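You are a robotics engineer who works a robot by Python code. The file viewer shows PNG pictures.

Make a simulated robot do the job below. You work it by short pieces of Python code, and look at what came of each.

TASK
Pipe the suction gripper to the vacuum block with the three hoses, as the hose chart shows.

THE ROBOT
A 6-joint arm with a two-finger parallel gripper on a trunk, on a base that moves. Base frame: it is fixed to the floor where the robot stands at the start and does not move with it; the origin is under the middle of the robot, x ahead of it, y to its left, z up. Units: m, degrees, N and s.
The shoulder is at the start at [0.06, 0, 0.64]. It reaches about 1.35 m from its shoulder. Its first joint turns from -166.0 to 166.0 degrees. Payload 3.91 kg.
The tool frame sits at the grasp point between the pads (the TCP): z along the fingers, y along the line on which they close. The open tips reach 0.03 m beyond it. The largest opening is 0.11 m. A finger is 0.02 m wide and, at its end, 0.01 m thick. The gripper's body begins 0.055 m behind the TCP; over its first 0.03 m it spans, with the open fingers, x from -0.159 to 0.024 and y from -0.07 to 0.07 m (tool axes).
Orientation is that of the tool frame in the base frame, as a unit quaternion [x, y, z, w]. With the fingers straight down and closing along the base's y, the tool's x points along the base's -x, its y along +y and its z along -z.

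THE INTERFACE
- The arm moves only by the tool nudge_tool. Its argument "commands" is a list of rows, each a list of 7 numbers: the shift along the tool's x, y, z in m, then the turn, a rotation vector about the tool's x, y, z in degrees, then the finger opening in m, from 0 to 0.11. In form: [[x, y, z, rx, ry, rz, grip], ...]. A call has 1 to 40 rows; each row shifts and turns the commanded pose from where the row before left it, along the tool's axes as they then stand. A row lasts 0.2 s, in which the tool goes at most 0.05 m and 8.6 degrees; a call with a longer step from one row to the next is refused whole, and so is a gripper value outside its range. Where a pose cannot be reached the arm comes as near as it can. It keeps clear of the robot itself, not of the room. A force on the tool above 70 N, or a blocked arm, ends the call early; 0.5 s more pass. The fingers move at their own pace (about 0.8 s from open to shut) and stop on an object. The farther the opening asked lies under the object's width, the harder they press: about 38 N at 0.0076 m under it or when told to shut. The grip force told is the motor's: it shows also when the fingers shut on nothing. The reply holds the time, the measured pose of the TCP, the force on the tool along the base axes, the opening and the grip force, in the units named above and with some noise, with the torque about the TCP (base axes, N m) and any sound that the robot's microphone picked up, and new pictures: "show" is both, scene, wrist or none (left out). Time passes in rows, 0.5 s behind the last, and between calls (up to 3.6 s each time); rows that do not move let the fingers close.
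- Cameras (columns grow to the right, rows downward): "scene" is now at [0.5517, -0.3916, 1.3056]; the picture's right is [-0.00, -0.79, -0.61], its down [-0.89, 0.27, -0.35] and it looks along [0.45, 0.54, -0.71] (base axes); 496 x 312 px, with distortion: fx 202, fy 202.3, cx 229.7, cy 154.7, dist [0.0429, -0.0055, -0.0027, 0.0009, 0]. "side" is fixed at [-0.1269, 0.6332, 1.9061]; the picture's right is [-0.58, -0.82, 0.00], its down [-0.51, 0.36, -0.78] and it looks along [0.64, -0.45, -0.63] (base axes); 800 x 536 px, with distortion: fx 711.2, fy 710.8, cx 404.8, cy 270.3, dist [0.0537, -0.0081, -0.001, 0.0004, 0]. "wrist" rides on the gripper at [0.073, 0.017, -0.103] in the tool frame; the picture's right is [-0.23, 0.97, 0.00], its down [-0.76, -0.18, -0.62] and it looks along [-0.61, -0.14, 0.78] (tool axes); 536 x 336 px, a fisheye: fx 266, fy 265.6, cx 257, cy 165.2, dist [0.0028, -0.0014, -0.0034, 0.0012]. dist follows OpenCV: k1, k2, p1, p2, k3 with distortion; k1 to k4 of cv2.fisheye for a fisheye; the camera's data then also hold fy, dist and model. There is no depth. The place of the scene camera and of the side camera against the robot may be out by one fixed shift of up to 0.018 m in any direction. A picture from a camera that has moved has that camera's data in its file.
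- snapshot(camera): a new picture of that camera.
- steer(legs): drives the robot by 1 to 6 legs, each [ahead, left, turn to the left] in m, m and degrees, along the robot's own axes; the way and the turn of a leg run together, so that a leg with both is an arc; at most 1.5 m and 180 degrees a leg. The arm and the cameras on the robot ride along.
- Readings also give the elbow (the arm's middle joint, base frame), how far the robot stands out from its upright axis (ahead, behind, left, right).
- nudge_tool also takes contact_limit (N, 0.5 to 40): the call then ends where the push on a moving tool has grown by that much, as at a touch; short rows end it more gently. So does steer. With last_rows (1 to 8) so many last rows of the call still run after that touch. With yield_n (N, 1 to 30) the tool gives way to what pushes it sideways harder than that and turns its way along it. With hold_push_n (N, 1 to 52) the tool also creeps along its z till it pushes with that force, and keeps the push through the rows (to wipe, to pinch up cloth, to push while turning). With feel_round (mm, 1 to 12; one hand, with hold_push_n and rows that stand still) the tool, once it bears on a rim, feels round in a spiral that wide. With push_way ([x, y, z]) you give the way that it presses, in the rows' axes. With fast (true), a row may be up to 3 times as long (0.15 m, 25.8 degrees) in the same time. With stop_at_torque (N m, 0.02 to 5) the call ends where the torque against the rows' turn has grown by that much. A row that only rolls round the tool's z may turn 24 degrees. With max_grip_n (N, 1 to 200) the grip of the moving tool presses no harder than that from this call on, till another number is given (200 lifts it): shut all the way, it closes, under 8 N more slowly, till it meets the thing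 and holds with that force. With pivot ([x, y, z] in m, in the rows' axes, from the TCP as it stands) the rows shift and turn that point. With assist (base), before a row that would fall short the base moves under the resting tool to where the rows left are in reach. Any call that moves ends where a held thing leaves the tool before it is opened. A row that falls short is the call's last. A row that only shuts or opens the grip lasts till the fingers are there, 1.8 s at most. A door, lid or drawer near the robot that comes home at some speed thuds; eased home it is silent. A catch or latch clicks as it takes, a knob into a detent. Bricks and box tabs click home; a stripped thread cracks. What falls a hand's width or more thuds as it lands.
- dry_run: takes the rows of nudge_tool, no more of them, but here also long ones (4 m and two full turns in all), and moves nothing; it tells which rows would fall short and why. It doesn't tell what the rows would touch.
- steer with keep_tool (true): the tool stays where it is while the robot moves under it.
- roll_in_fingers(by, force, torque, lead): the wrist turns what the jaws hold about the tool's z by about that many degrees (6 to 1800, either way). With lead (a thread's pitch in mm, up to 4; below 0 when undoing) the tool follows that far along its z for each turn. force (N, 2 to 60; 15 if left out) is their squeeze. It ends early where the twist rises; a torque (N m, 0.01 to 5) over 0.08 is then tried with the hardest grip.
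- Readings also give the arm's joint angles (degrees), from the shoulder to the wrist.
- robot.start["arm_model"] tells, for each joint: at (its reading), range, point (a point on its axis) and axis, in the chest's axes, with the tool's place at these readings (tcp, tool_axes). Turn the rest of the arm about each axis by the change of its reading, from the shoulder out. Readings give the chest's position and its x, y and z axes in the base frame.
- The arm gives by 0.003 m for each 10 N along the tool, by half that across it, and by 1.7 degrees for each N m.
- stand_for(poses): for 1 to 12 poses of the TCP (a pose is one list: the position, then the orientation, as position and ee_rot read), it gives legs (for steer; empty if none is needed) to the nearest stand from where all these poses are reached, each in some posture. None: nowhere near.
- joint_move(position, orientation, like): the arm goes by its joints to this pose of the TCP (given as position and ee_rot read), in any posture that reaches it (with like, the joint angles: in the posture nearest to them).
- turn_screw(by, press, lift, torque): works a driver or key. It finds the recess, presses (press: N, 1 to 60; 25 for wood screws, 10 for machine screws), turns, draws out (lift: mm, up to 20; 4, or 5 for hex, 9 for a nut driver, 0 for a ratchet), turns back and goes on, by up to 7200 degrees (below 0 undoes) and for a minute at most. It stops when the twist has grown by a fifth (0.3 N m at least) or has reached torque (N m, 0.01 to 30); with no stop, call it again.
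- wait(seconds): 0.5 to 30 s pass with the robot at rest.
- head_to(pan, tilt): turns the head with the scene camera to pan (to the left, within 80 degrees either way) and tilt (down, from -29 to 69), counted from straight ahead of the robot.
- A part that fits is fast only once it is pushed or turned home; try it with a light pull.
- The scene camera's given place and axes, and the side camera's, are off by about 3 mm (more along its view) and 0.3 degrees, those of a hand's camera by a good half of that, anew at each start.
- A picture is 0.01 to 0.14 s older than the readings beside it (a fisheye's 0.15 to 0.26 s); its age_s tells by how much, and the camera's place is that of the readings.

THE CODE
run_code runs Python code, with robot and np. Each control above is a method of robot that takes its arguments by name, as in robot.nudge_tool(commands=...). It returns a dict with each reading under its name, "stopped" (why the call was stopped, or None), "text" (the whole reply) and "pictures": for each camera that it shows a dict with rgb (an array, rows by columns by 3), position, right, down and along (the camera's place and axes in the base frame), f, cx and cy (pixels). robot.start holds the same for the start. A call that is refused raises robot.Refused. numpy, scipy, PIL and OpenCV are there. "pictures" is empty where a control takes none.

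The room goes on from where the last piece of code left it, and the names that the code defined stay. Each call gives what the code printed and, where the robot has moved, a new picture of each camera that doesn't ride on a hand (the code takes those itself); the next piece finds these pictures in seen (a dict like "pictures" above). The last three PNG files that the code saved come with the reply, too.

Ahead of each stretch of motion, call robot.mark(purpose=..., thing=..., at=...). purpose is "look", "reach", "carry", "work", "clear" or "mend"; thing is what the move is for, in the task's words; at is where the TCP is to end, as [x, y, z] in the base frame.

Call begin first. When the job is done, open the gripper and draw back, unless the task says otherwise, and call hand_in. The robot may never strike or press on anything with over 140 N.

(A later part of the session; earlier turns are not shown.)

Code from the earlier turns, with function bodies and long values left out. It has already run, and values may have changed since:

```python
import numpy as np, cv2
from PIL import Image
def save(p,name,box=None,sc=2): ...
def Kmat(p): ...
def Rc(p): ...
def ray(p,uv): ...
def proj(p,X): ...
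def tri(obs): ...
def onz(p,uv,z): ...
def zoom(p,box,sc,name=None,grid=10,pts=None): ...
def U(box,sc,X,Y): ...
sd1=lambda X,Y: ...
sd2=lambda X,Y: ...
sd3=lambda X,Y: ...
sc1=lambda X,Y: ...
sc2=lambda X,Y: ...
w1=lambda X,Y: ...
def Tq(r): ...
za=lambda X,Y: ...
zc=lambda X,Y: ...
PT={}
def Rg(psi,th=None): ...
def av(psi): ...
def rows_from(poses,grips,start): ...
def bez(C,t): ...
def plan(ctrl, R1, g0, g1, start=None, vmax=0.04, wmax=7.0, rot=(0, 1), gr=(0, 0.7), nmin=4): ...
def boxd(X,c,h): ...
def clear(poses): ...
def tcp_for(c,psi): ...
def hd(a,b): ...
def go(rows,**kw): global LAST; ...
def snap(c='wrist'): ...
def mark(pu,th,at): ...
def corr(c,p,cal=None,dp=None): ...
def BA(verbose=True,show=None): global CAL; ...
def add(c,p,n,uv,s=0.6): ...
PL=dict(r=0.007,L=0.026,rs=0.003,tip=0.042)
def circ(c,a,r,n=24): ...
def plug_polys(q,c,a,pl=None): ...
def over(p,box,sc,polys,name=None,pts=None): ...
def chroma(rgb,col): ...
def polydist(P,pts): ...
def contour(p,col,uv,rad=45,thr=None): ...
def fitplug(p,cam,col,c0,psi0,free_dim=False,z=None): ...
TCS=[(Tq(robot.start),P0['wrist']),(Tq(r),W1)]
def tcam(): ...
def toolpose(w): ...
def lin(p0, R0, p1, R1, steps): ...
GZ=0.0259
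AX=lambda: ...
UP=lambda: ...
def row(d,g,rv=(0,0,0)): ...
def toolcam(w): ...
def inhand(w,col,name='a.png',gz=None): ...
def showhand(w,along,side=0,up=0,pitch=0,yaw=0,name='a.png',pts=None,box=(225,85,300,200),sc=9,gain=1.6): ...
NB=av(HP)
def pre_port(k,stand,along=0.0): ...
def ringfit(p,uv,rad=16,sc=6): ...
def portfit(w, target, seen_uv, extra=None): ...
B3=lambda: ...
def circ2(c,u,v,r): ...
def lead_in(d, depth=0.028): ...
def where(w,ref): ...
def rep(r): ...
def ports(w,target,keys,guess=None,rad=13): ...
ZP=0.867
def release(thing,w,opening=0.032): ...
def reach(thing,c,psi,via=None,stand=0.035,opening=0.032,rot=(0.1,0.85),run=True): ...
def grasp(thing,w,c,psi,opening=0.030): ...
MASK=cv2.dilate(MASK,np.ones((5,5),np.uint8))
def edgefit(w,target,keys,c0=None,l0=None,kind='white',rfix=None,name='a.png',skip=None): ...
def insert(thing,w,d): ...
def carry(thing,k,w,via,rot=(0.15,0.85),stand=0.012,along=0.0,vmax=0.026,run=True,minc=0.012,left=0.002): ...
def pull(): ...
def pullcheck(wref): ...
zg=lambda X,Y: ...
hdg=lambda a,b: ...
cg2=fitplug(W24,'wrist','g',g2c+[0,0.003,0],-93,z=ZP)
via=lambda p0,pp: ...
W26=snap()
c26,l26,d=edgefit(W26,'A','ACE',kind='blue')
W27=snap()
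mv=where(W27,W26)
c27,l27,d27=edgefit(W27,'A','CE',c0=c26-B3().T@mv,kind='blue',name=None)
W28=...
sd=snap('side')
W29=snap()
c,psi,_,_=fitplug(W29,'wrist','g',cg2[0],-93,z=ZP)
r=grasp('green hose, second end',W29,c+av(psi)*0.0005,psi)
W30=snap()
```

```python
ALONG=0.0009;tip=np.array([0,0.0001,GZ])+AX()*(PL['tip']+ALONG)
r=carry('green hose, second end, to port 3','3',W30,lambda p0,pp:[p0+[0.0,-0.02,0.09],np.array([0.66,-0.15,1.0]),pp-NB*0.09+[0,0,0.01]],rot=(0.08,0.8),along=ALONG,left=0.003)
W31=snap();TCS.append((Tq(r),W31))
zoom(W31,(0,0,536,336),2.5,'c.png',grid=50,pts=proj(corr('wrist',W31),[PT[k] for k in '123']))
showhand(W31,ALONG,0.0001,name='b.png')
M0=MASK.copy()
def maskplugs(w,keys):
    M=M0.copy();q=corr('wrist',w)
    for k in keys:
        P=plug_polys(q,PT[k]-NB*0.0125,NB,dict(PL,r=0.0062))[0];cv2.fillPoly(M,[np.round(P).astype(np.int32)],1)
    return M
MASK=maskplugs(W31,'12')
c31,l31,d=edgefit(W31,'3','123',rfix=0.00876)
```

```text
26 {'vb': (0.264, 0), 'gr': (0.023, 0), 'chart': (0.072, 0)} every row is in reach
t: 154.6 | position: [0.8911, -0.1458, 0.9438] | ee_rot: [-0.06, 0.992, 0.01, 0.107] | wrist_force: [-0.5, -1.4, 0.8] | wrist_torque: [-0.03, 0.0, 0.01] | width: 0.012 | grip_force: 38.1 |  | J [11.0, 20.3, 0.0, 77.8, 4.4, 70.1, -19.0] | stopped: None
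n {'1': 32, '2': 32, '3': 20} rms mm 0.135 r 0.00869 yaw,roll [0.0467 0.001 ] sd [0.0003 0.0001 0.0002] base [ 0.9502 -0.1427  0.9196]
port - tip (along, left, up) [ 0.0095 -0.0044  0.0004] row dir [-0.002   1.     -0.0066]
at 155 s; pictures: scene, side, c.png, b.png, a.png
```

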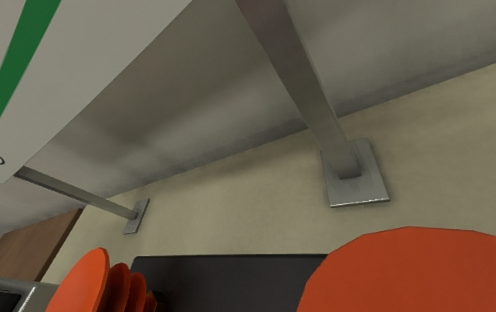

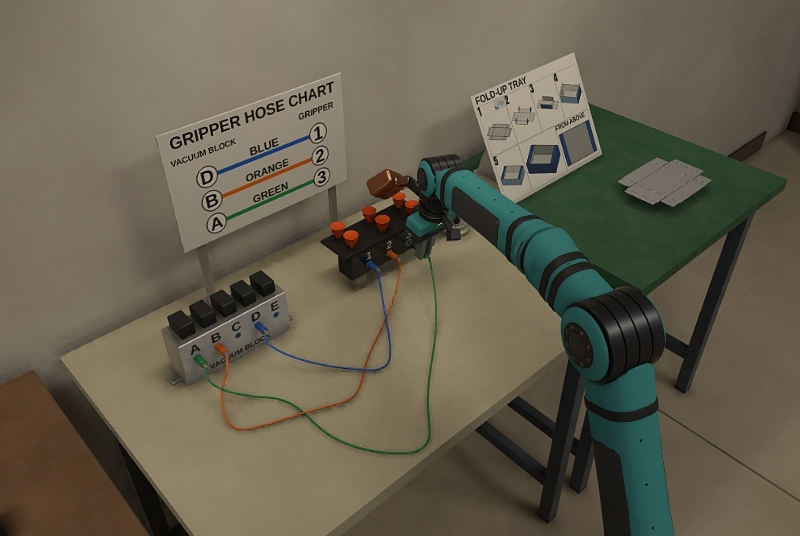

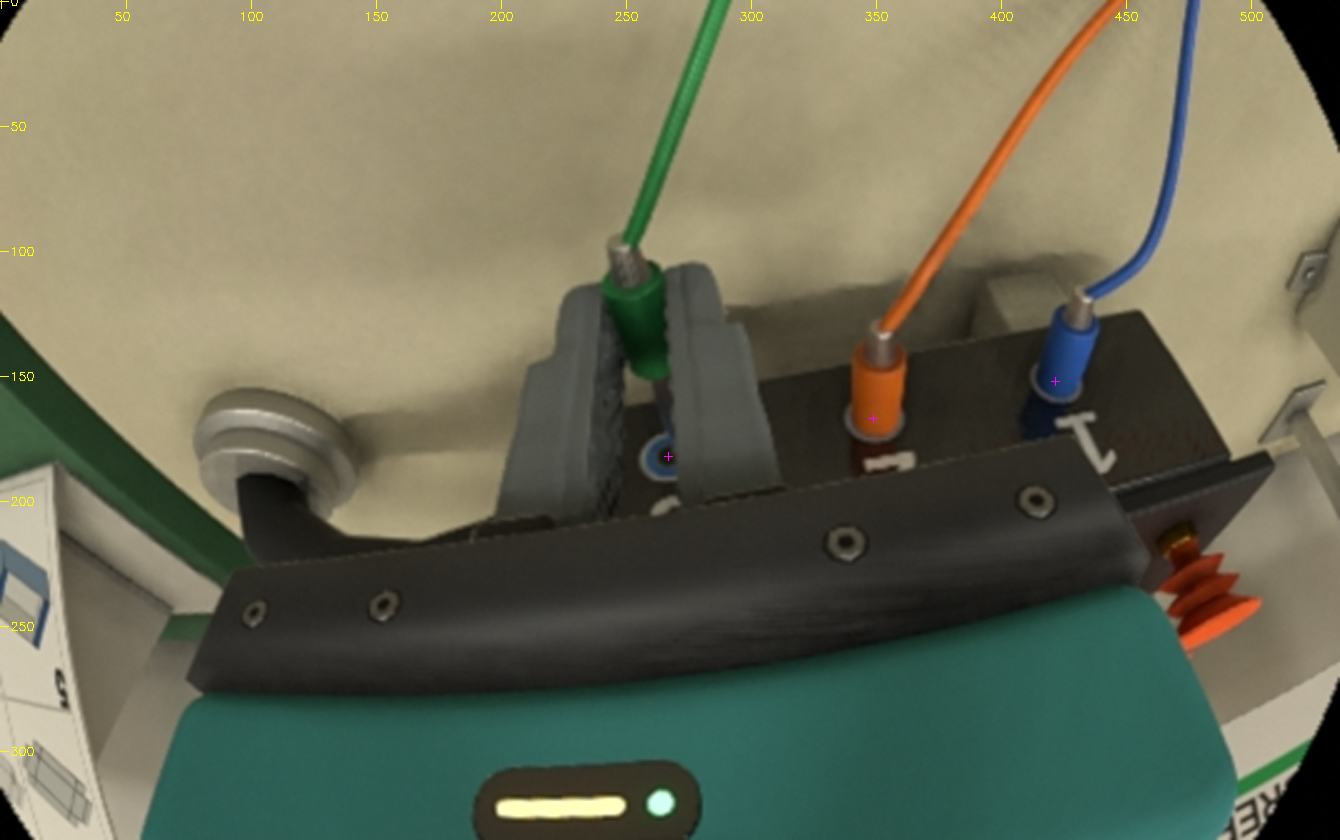

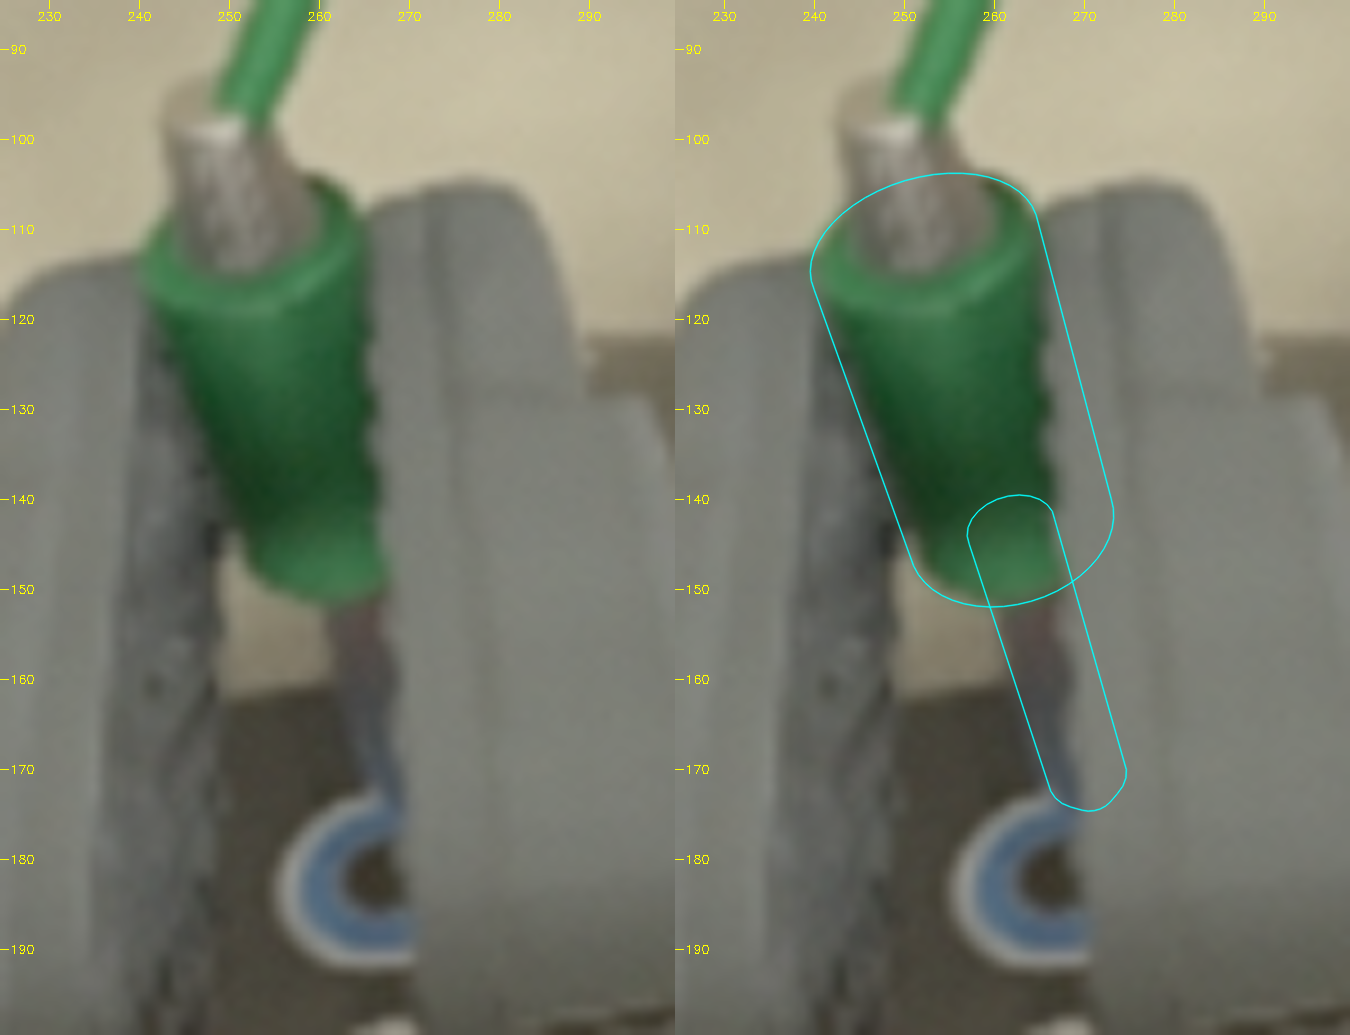

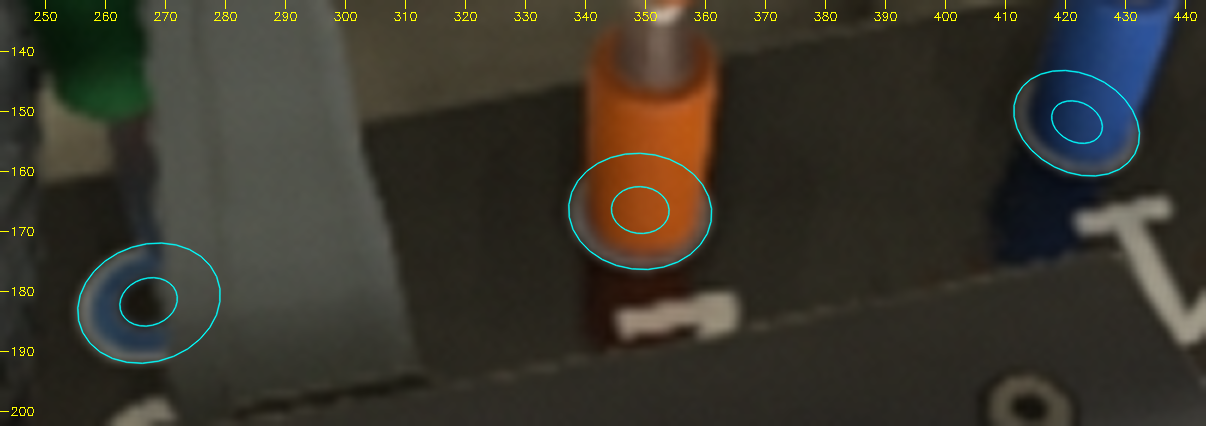

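```python
r=insert('green hose, second end, into port 3',W31,d+[0,0.0002,0.0002])
W32=snap();mv=where(W32,W31);print('moved',mv)
MASK=maskplugs(W32,'12')
c32,l32,d32=edgefit(W32,'3','12',c0=c31-B3().T@mv,rfix=0.00876,name=None)
if r.get('heard') and d32[0]<-0.028:
    W33,ok=pullcheck(W32)
w=snap();zoom(w,(0,0,536,336),2.5,'c.png',grid=50);showhand(w,ALONG,0.0001,name='b.png');
```

```text
t: 161.2 | position: [0.9306, -0.1465, 0.9453] | ee_rot: [-0.061, 0.994, 0.008, 0.095] | wrist_force: [-7.4, -6.1, -2.1] | wrist_torque: [-0.07, 0.1, -0.07] | width: 0.012 | grip_force: 38.1 |  | J [10.3, 24.9, 0.0, 70.6, 3.6, 73.8, -18.0] | stopped: stopped in row 30: the force on the tool changed by as much as was asked; the commanded pose now lies on the row's line, as far along as the tool got
  >> heard: snap
stopped in row 30: the force on the tool changed by as much as was asked; the commanded pose now lies on the row's line, as far along as the tool got
  force along/left/up [-8.1 -5.1 -2.1] ['heard', 'stopped in row 30'] {}
moved [ 0.0394 -0.0052  0.0002]
n {'1': 31, '2': 33} rms mm 0.167 r 0.00869 yaw,roll [0.0278 0.0198] sd [0.0005 0.0002 0.0004] base [ 0.9503 -0.1435  0.9193]
port - tip (along, left, up) [-0.03    0.     -0.0008] row dir [ 0.0003  1.     -0.0032]
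t: 162.2 | position: [0.9309, -0.1447, 0.9445] | ee_rot: [-0.059, 0.993, 0.007, 0.105] | wrist_force: [5.9, -4.2, -1.1] | mean force: [5.75, -3.71, -1.55] | wrist_torque: [-0.11, -0.09, -0.16] | width: 0.012 | grip_force: 38.1 |  | J [10.4, 24.4, 0.0, 71.5, 3.9, 72.4, -18.0] | stopped: None
  force along/left/up [ 5.2 -4.4 -1.6] [] {}
pull 5.2 N, label shift px 1 moved [0.0009 0.0006 0.0014] holds
at 162 s; pictures: scene, side, c.png, b.png
```

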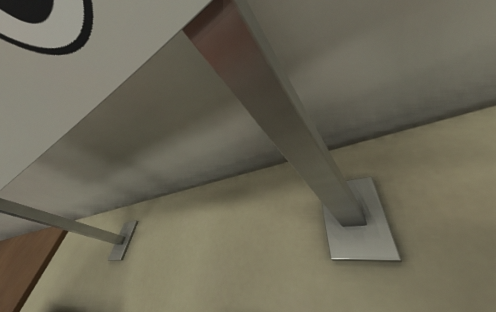

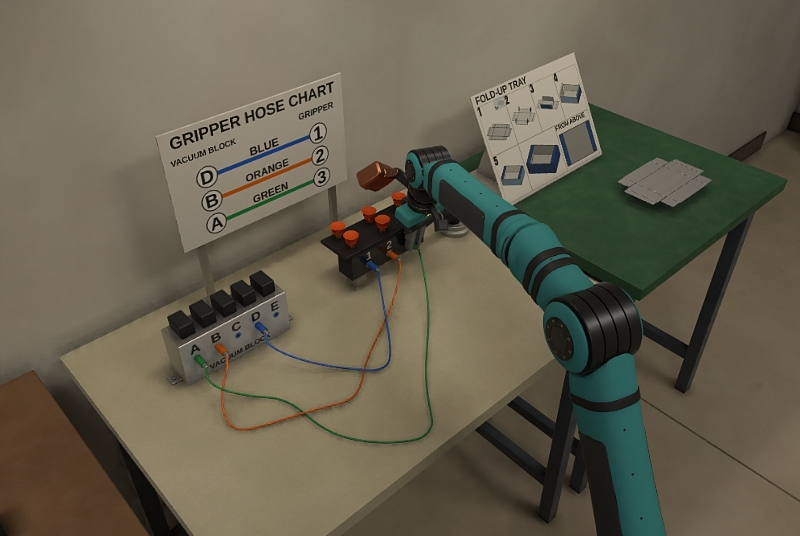

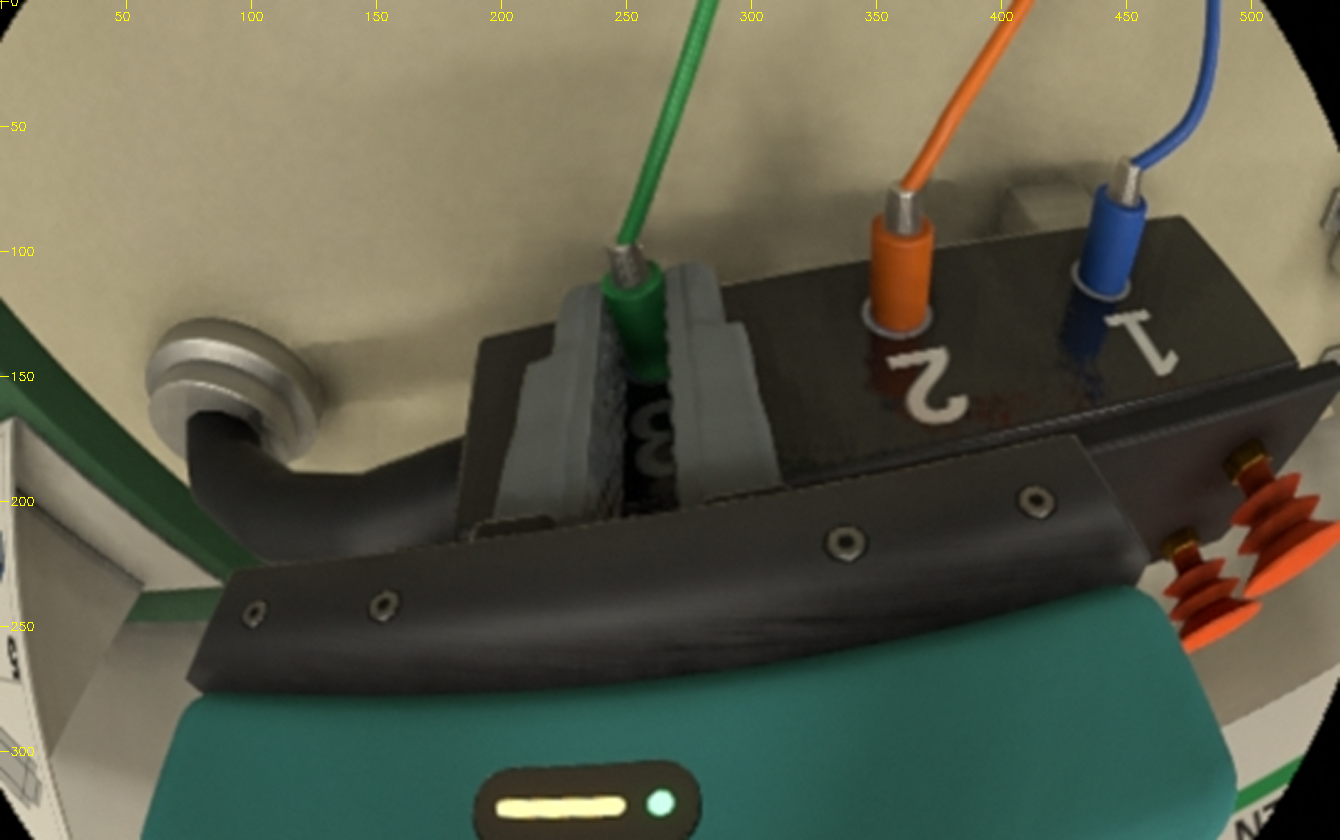

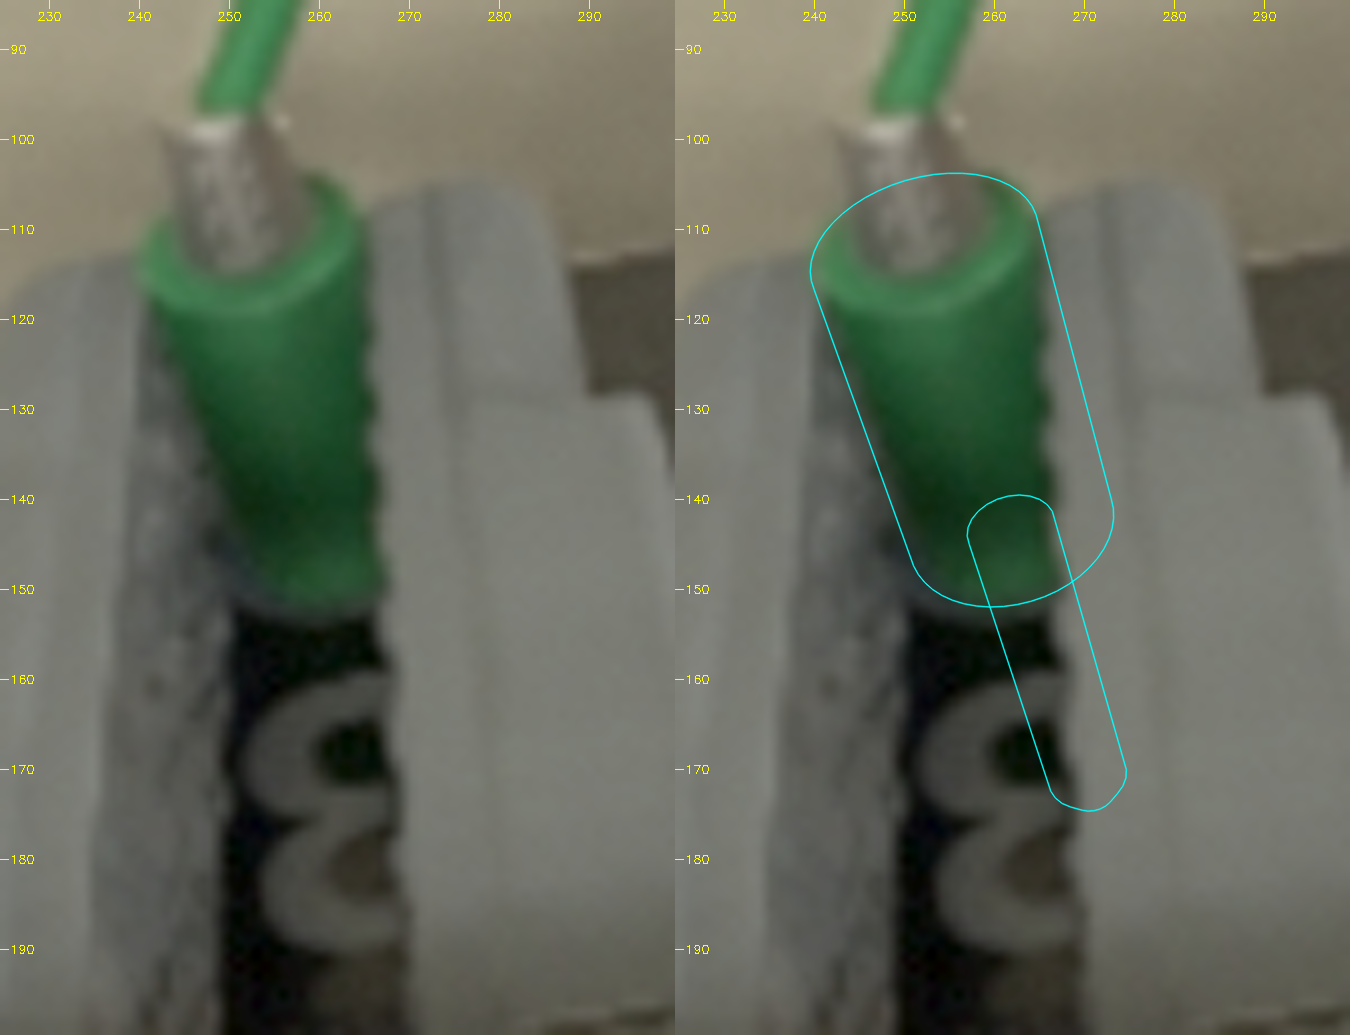

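```python
p0,R0=toolpose(w)
end=np.array([0.74,-0.20,1.09])
rows,poses=plan([p0+np.array([0,0,0.085])-NB*0.02,end],R0,0.032,0.09,start=(p0,R0),vmax=0.025,gr=(0.35,0.9))
rows=[row((0,0,0),0.032)]+rows
print(len(rows),clear(poses),robot.dry_run(commands=rows)['text'])
mark('clear','green hose, second end',end)
r=go(rows)
sd=snap('side');w=snap()
q=corr('side',sd)
a=zoom(sd,(170,305,290,385),6,grid=0);b=zoom(sd,(330,215,450,295),6,grid=0)
Image.fromarray(np.hstack([a,b])).save('a.png')
save(sd,'b.png',(130,60,550,500),2.5);save(w,'c.png',None,2.5)
```

```text
16 {'vb': (0.269, 3), 'gr': (0.02, 5), 'chart': (0.031, 0)} every row is in reach
t: 167.6 | position: [0.7353, -0.2011, 1.0892] | ee_rot: [-0.063, 0.992, 0.007, 0.106] | wrist_force: [-0.9, -0.2, 0.4] | wrist_torque: [-0.02, 0.01, 0.02] | width: 0.0906 | grip_force: 0.1 |  | J [18.1, 6.9, 0.0, 80.6, 5.3, 81.3, -25.7] | stopped: None
at 168 s; pictures: scene, side, a.png, b.png, c.png
```

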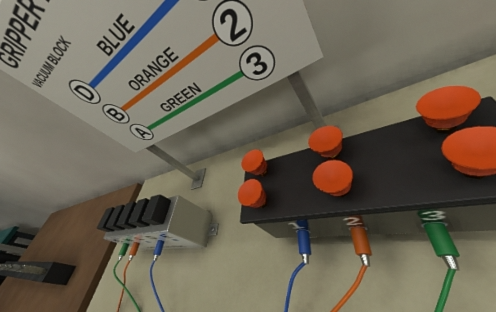

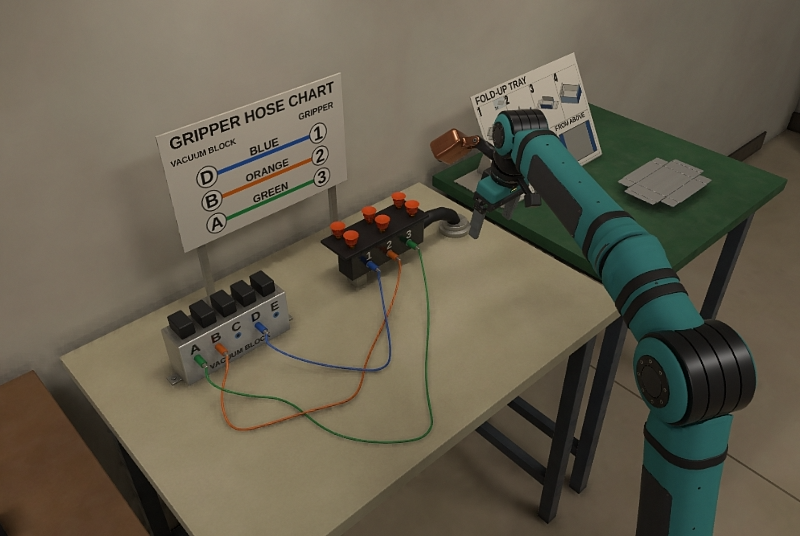

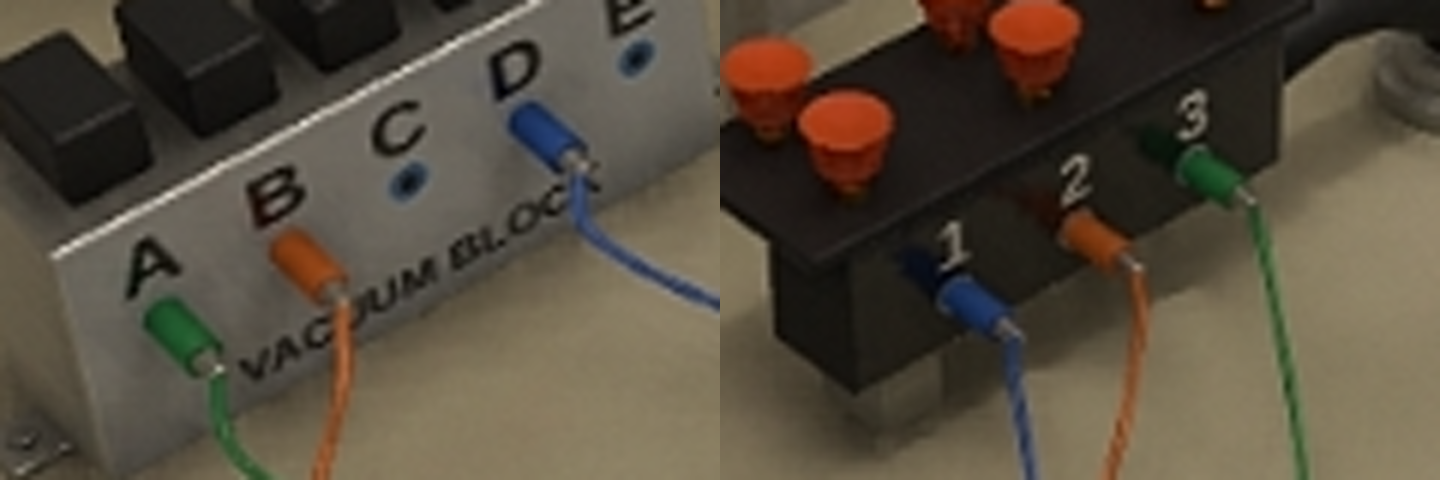

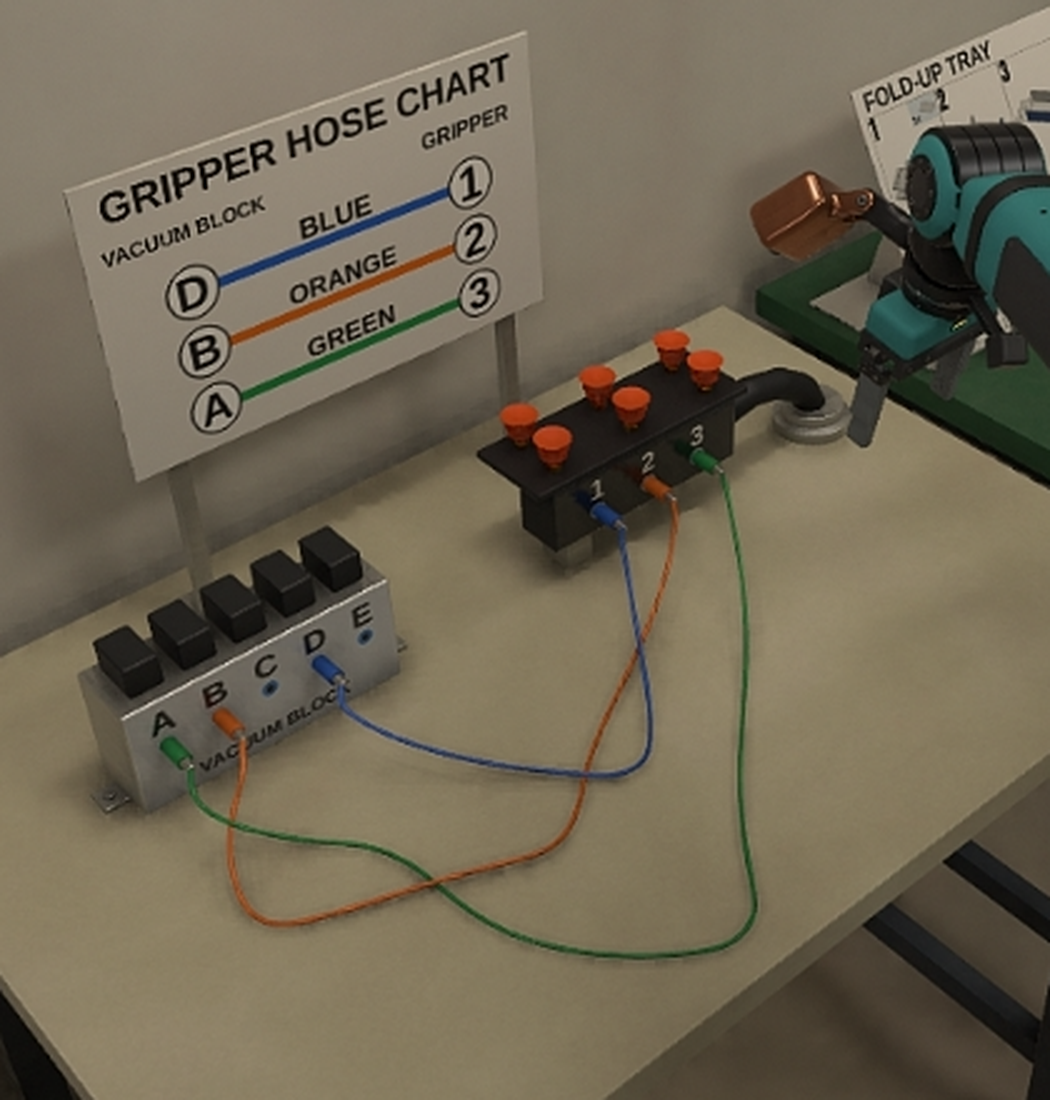

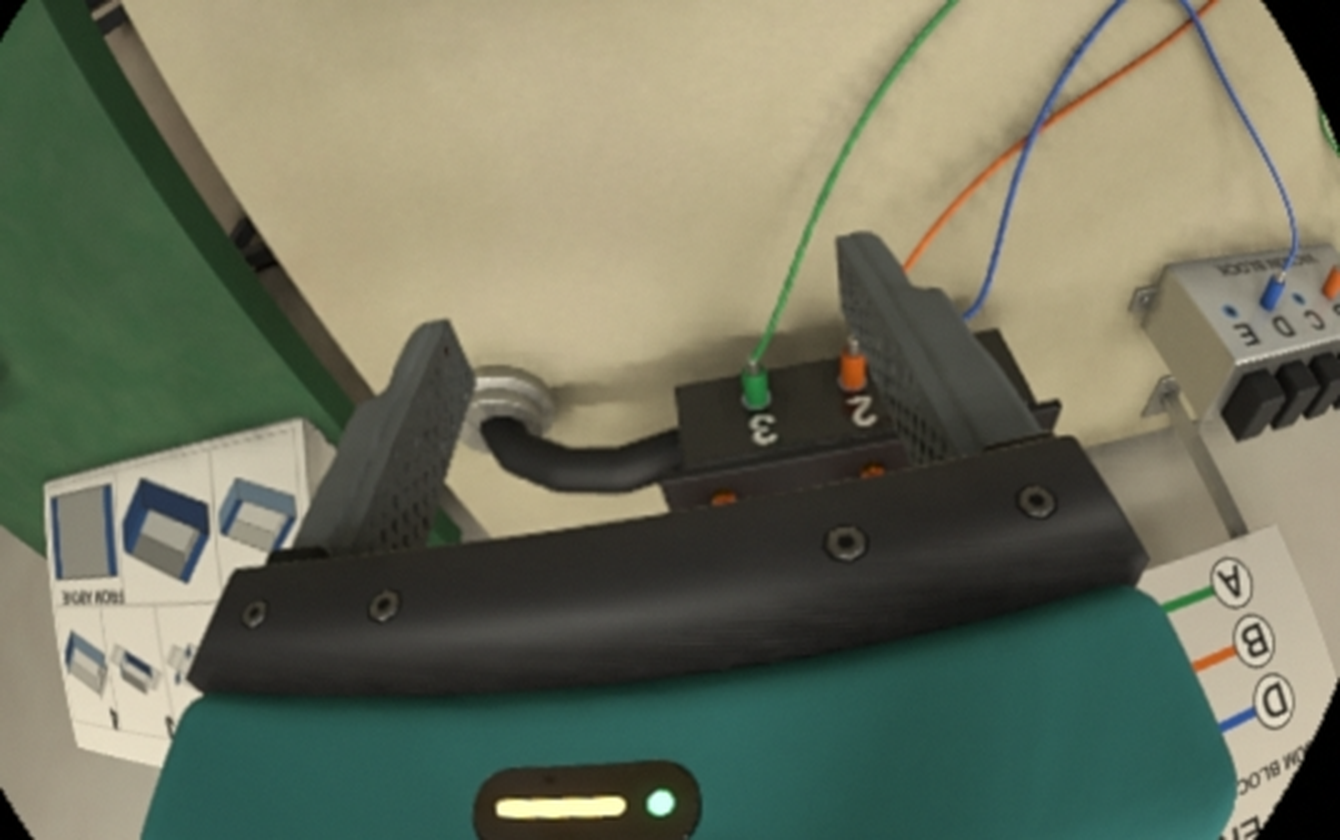

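Request:
hand_in()

```text
Handed in.
```

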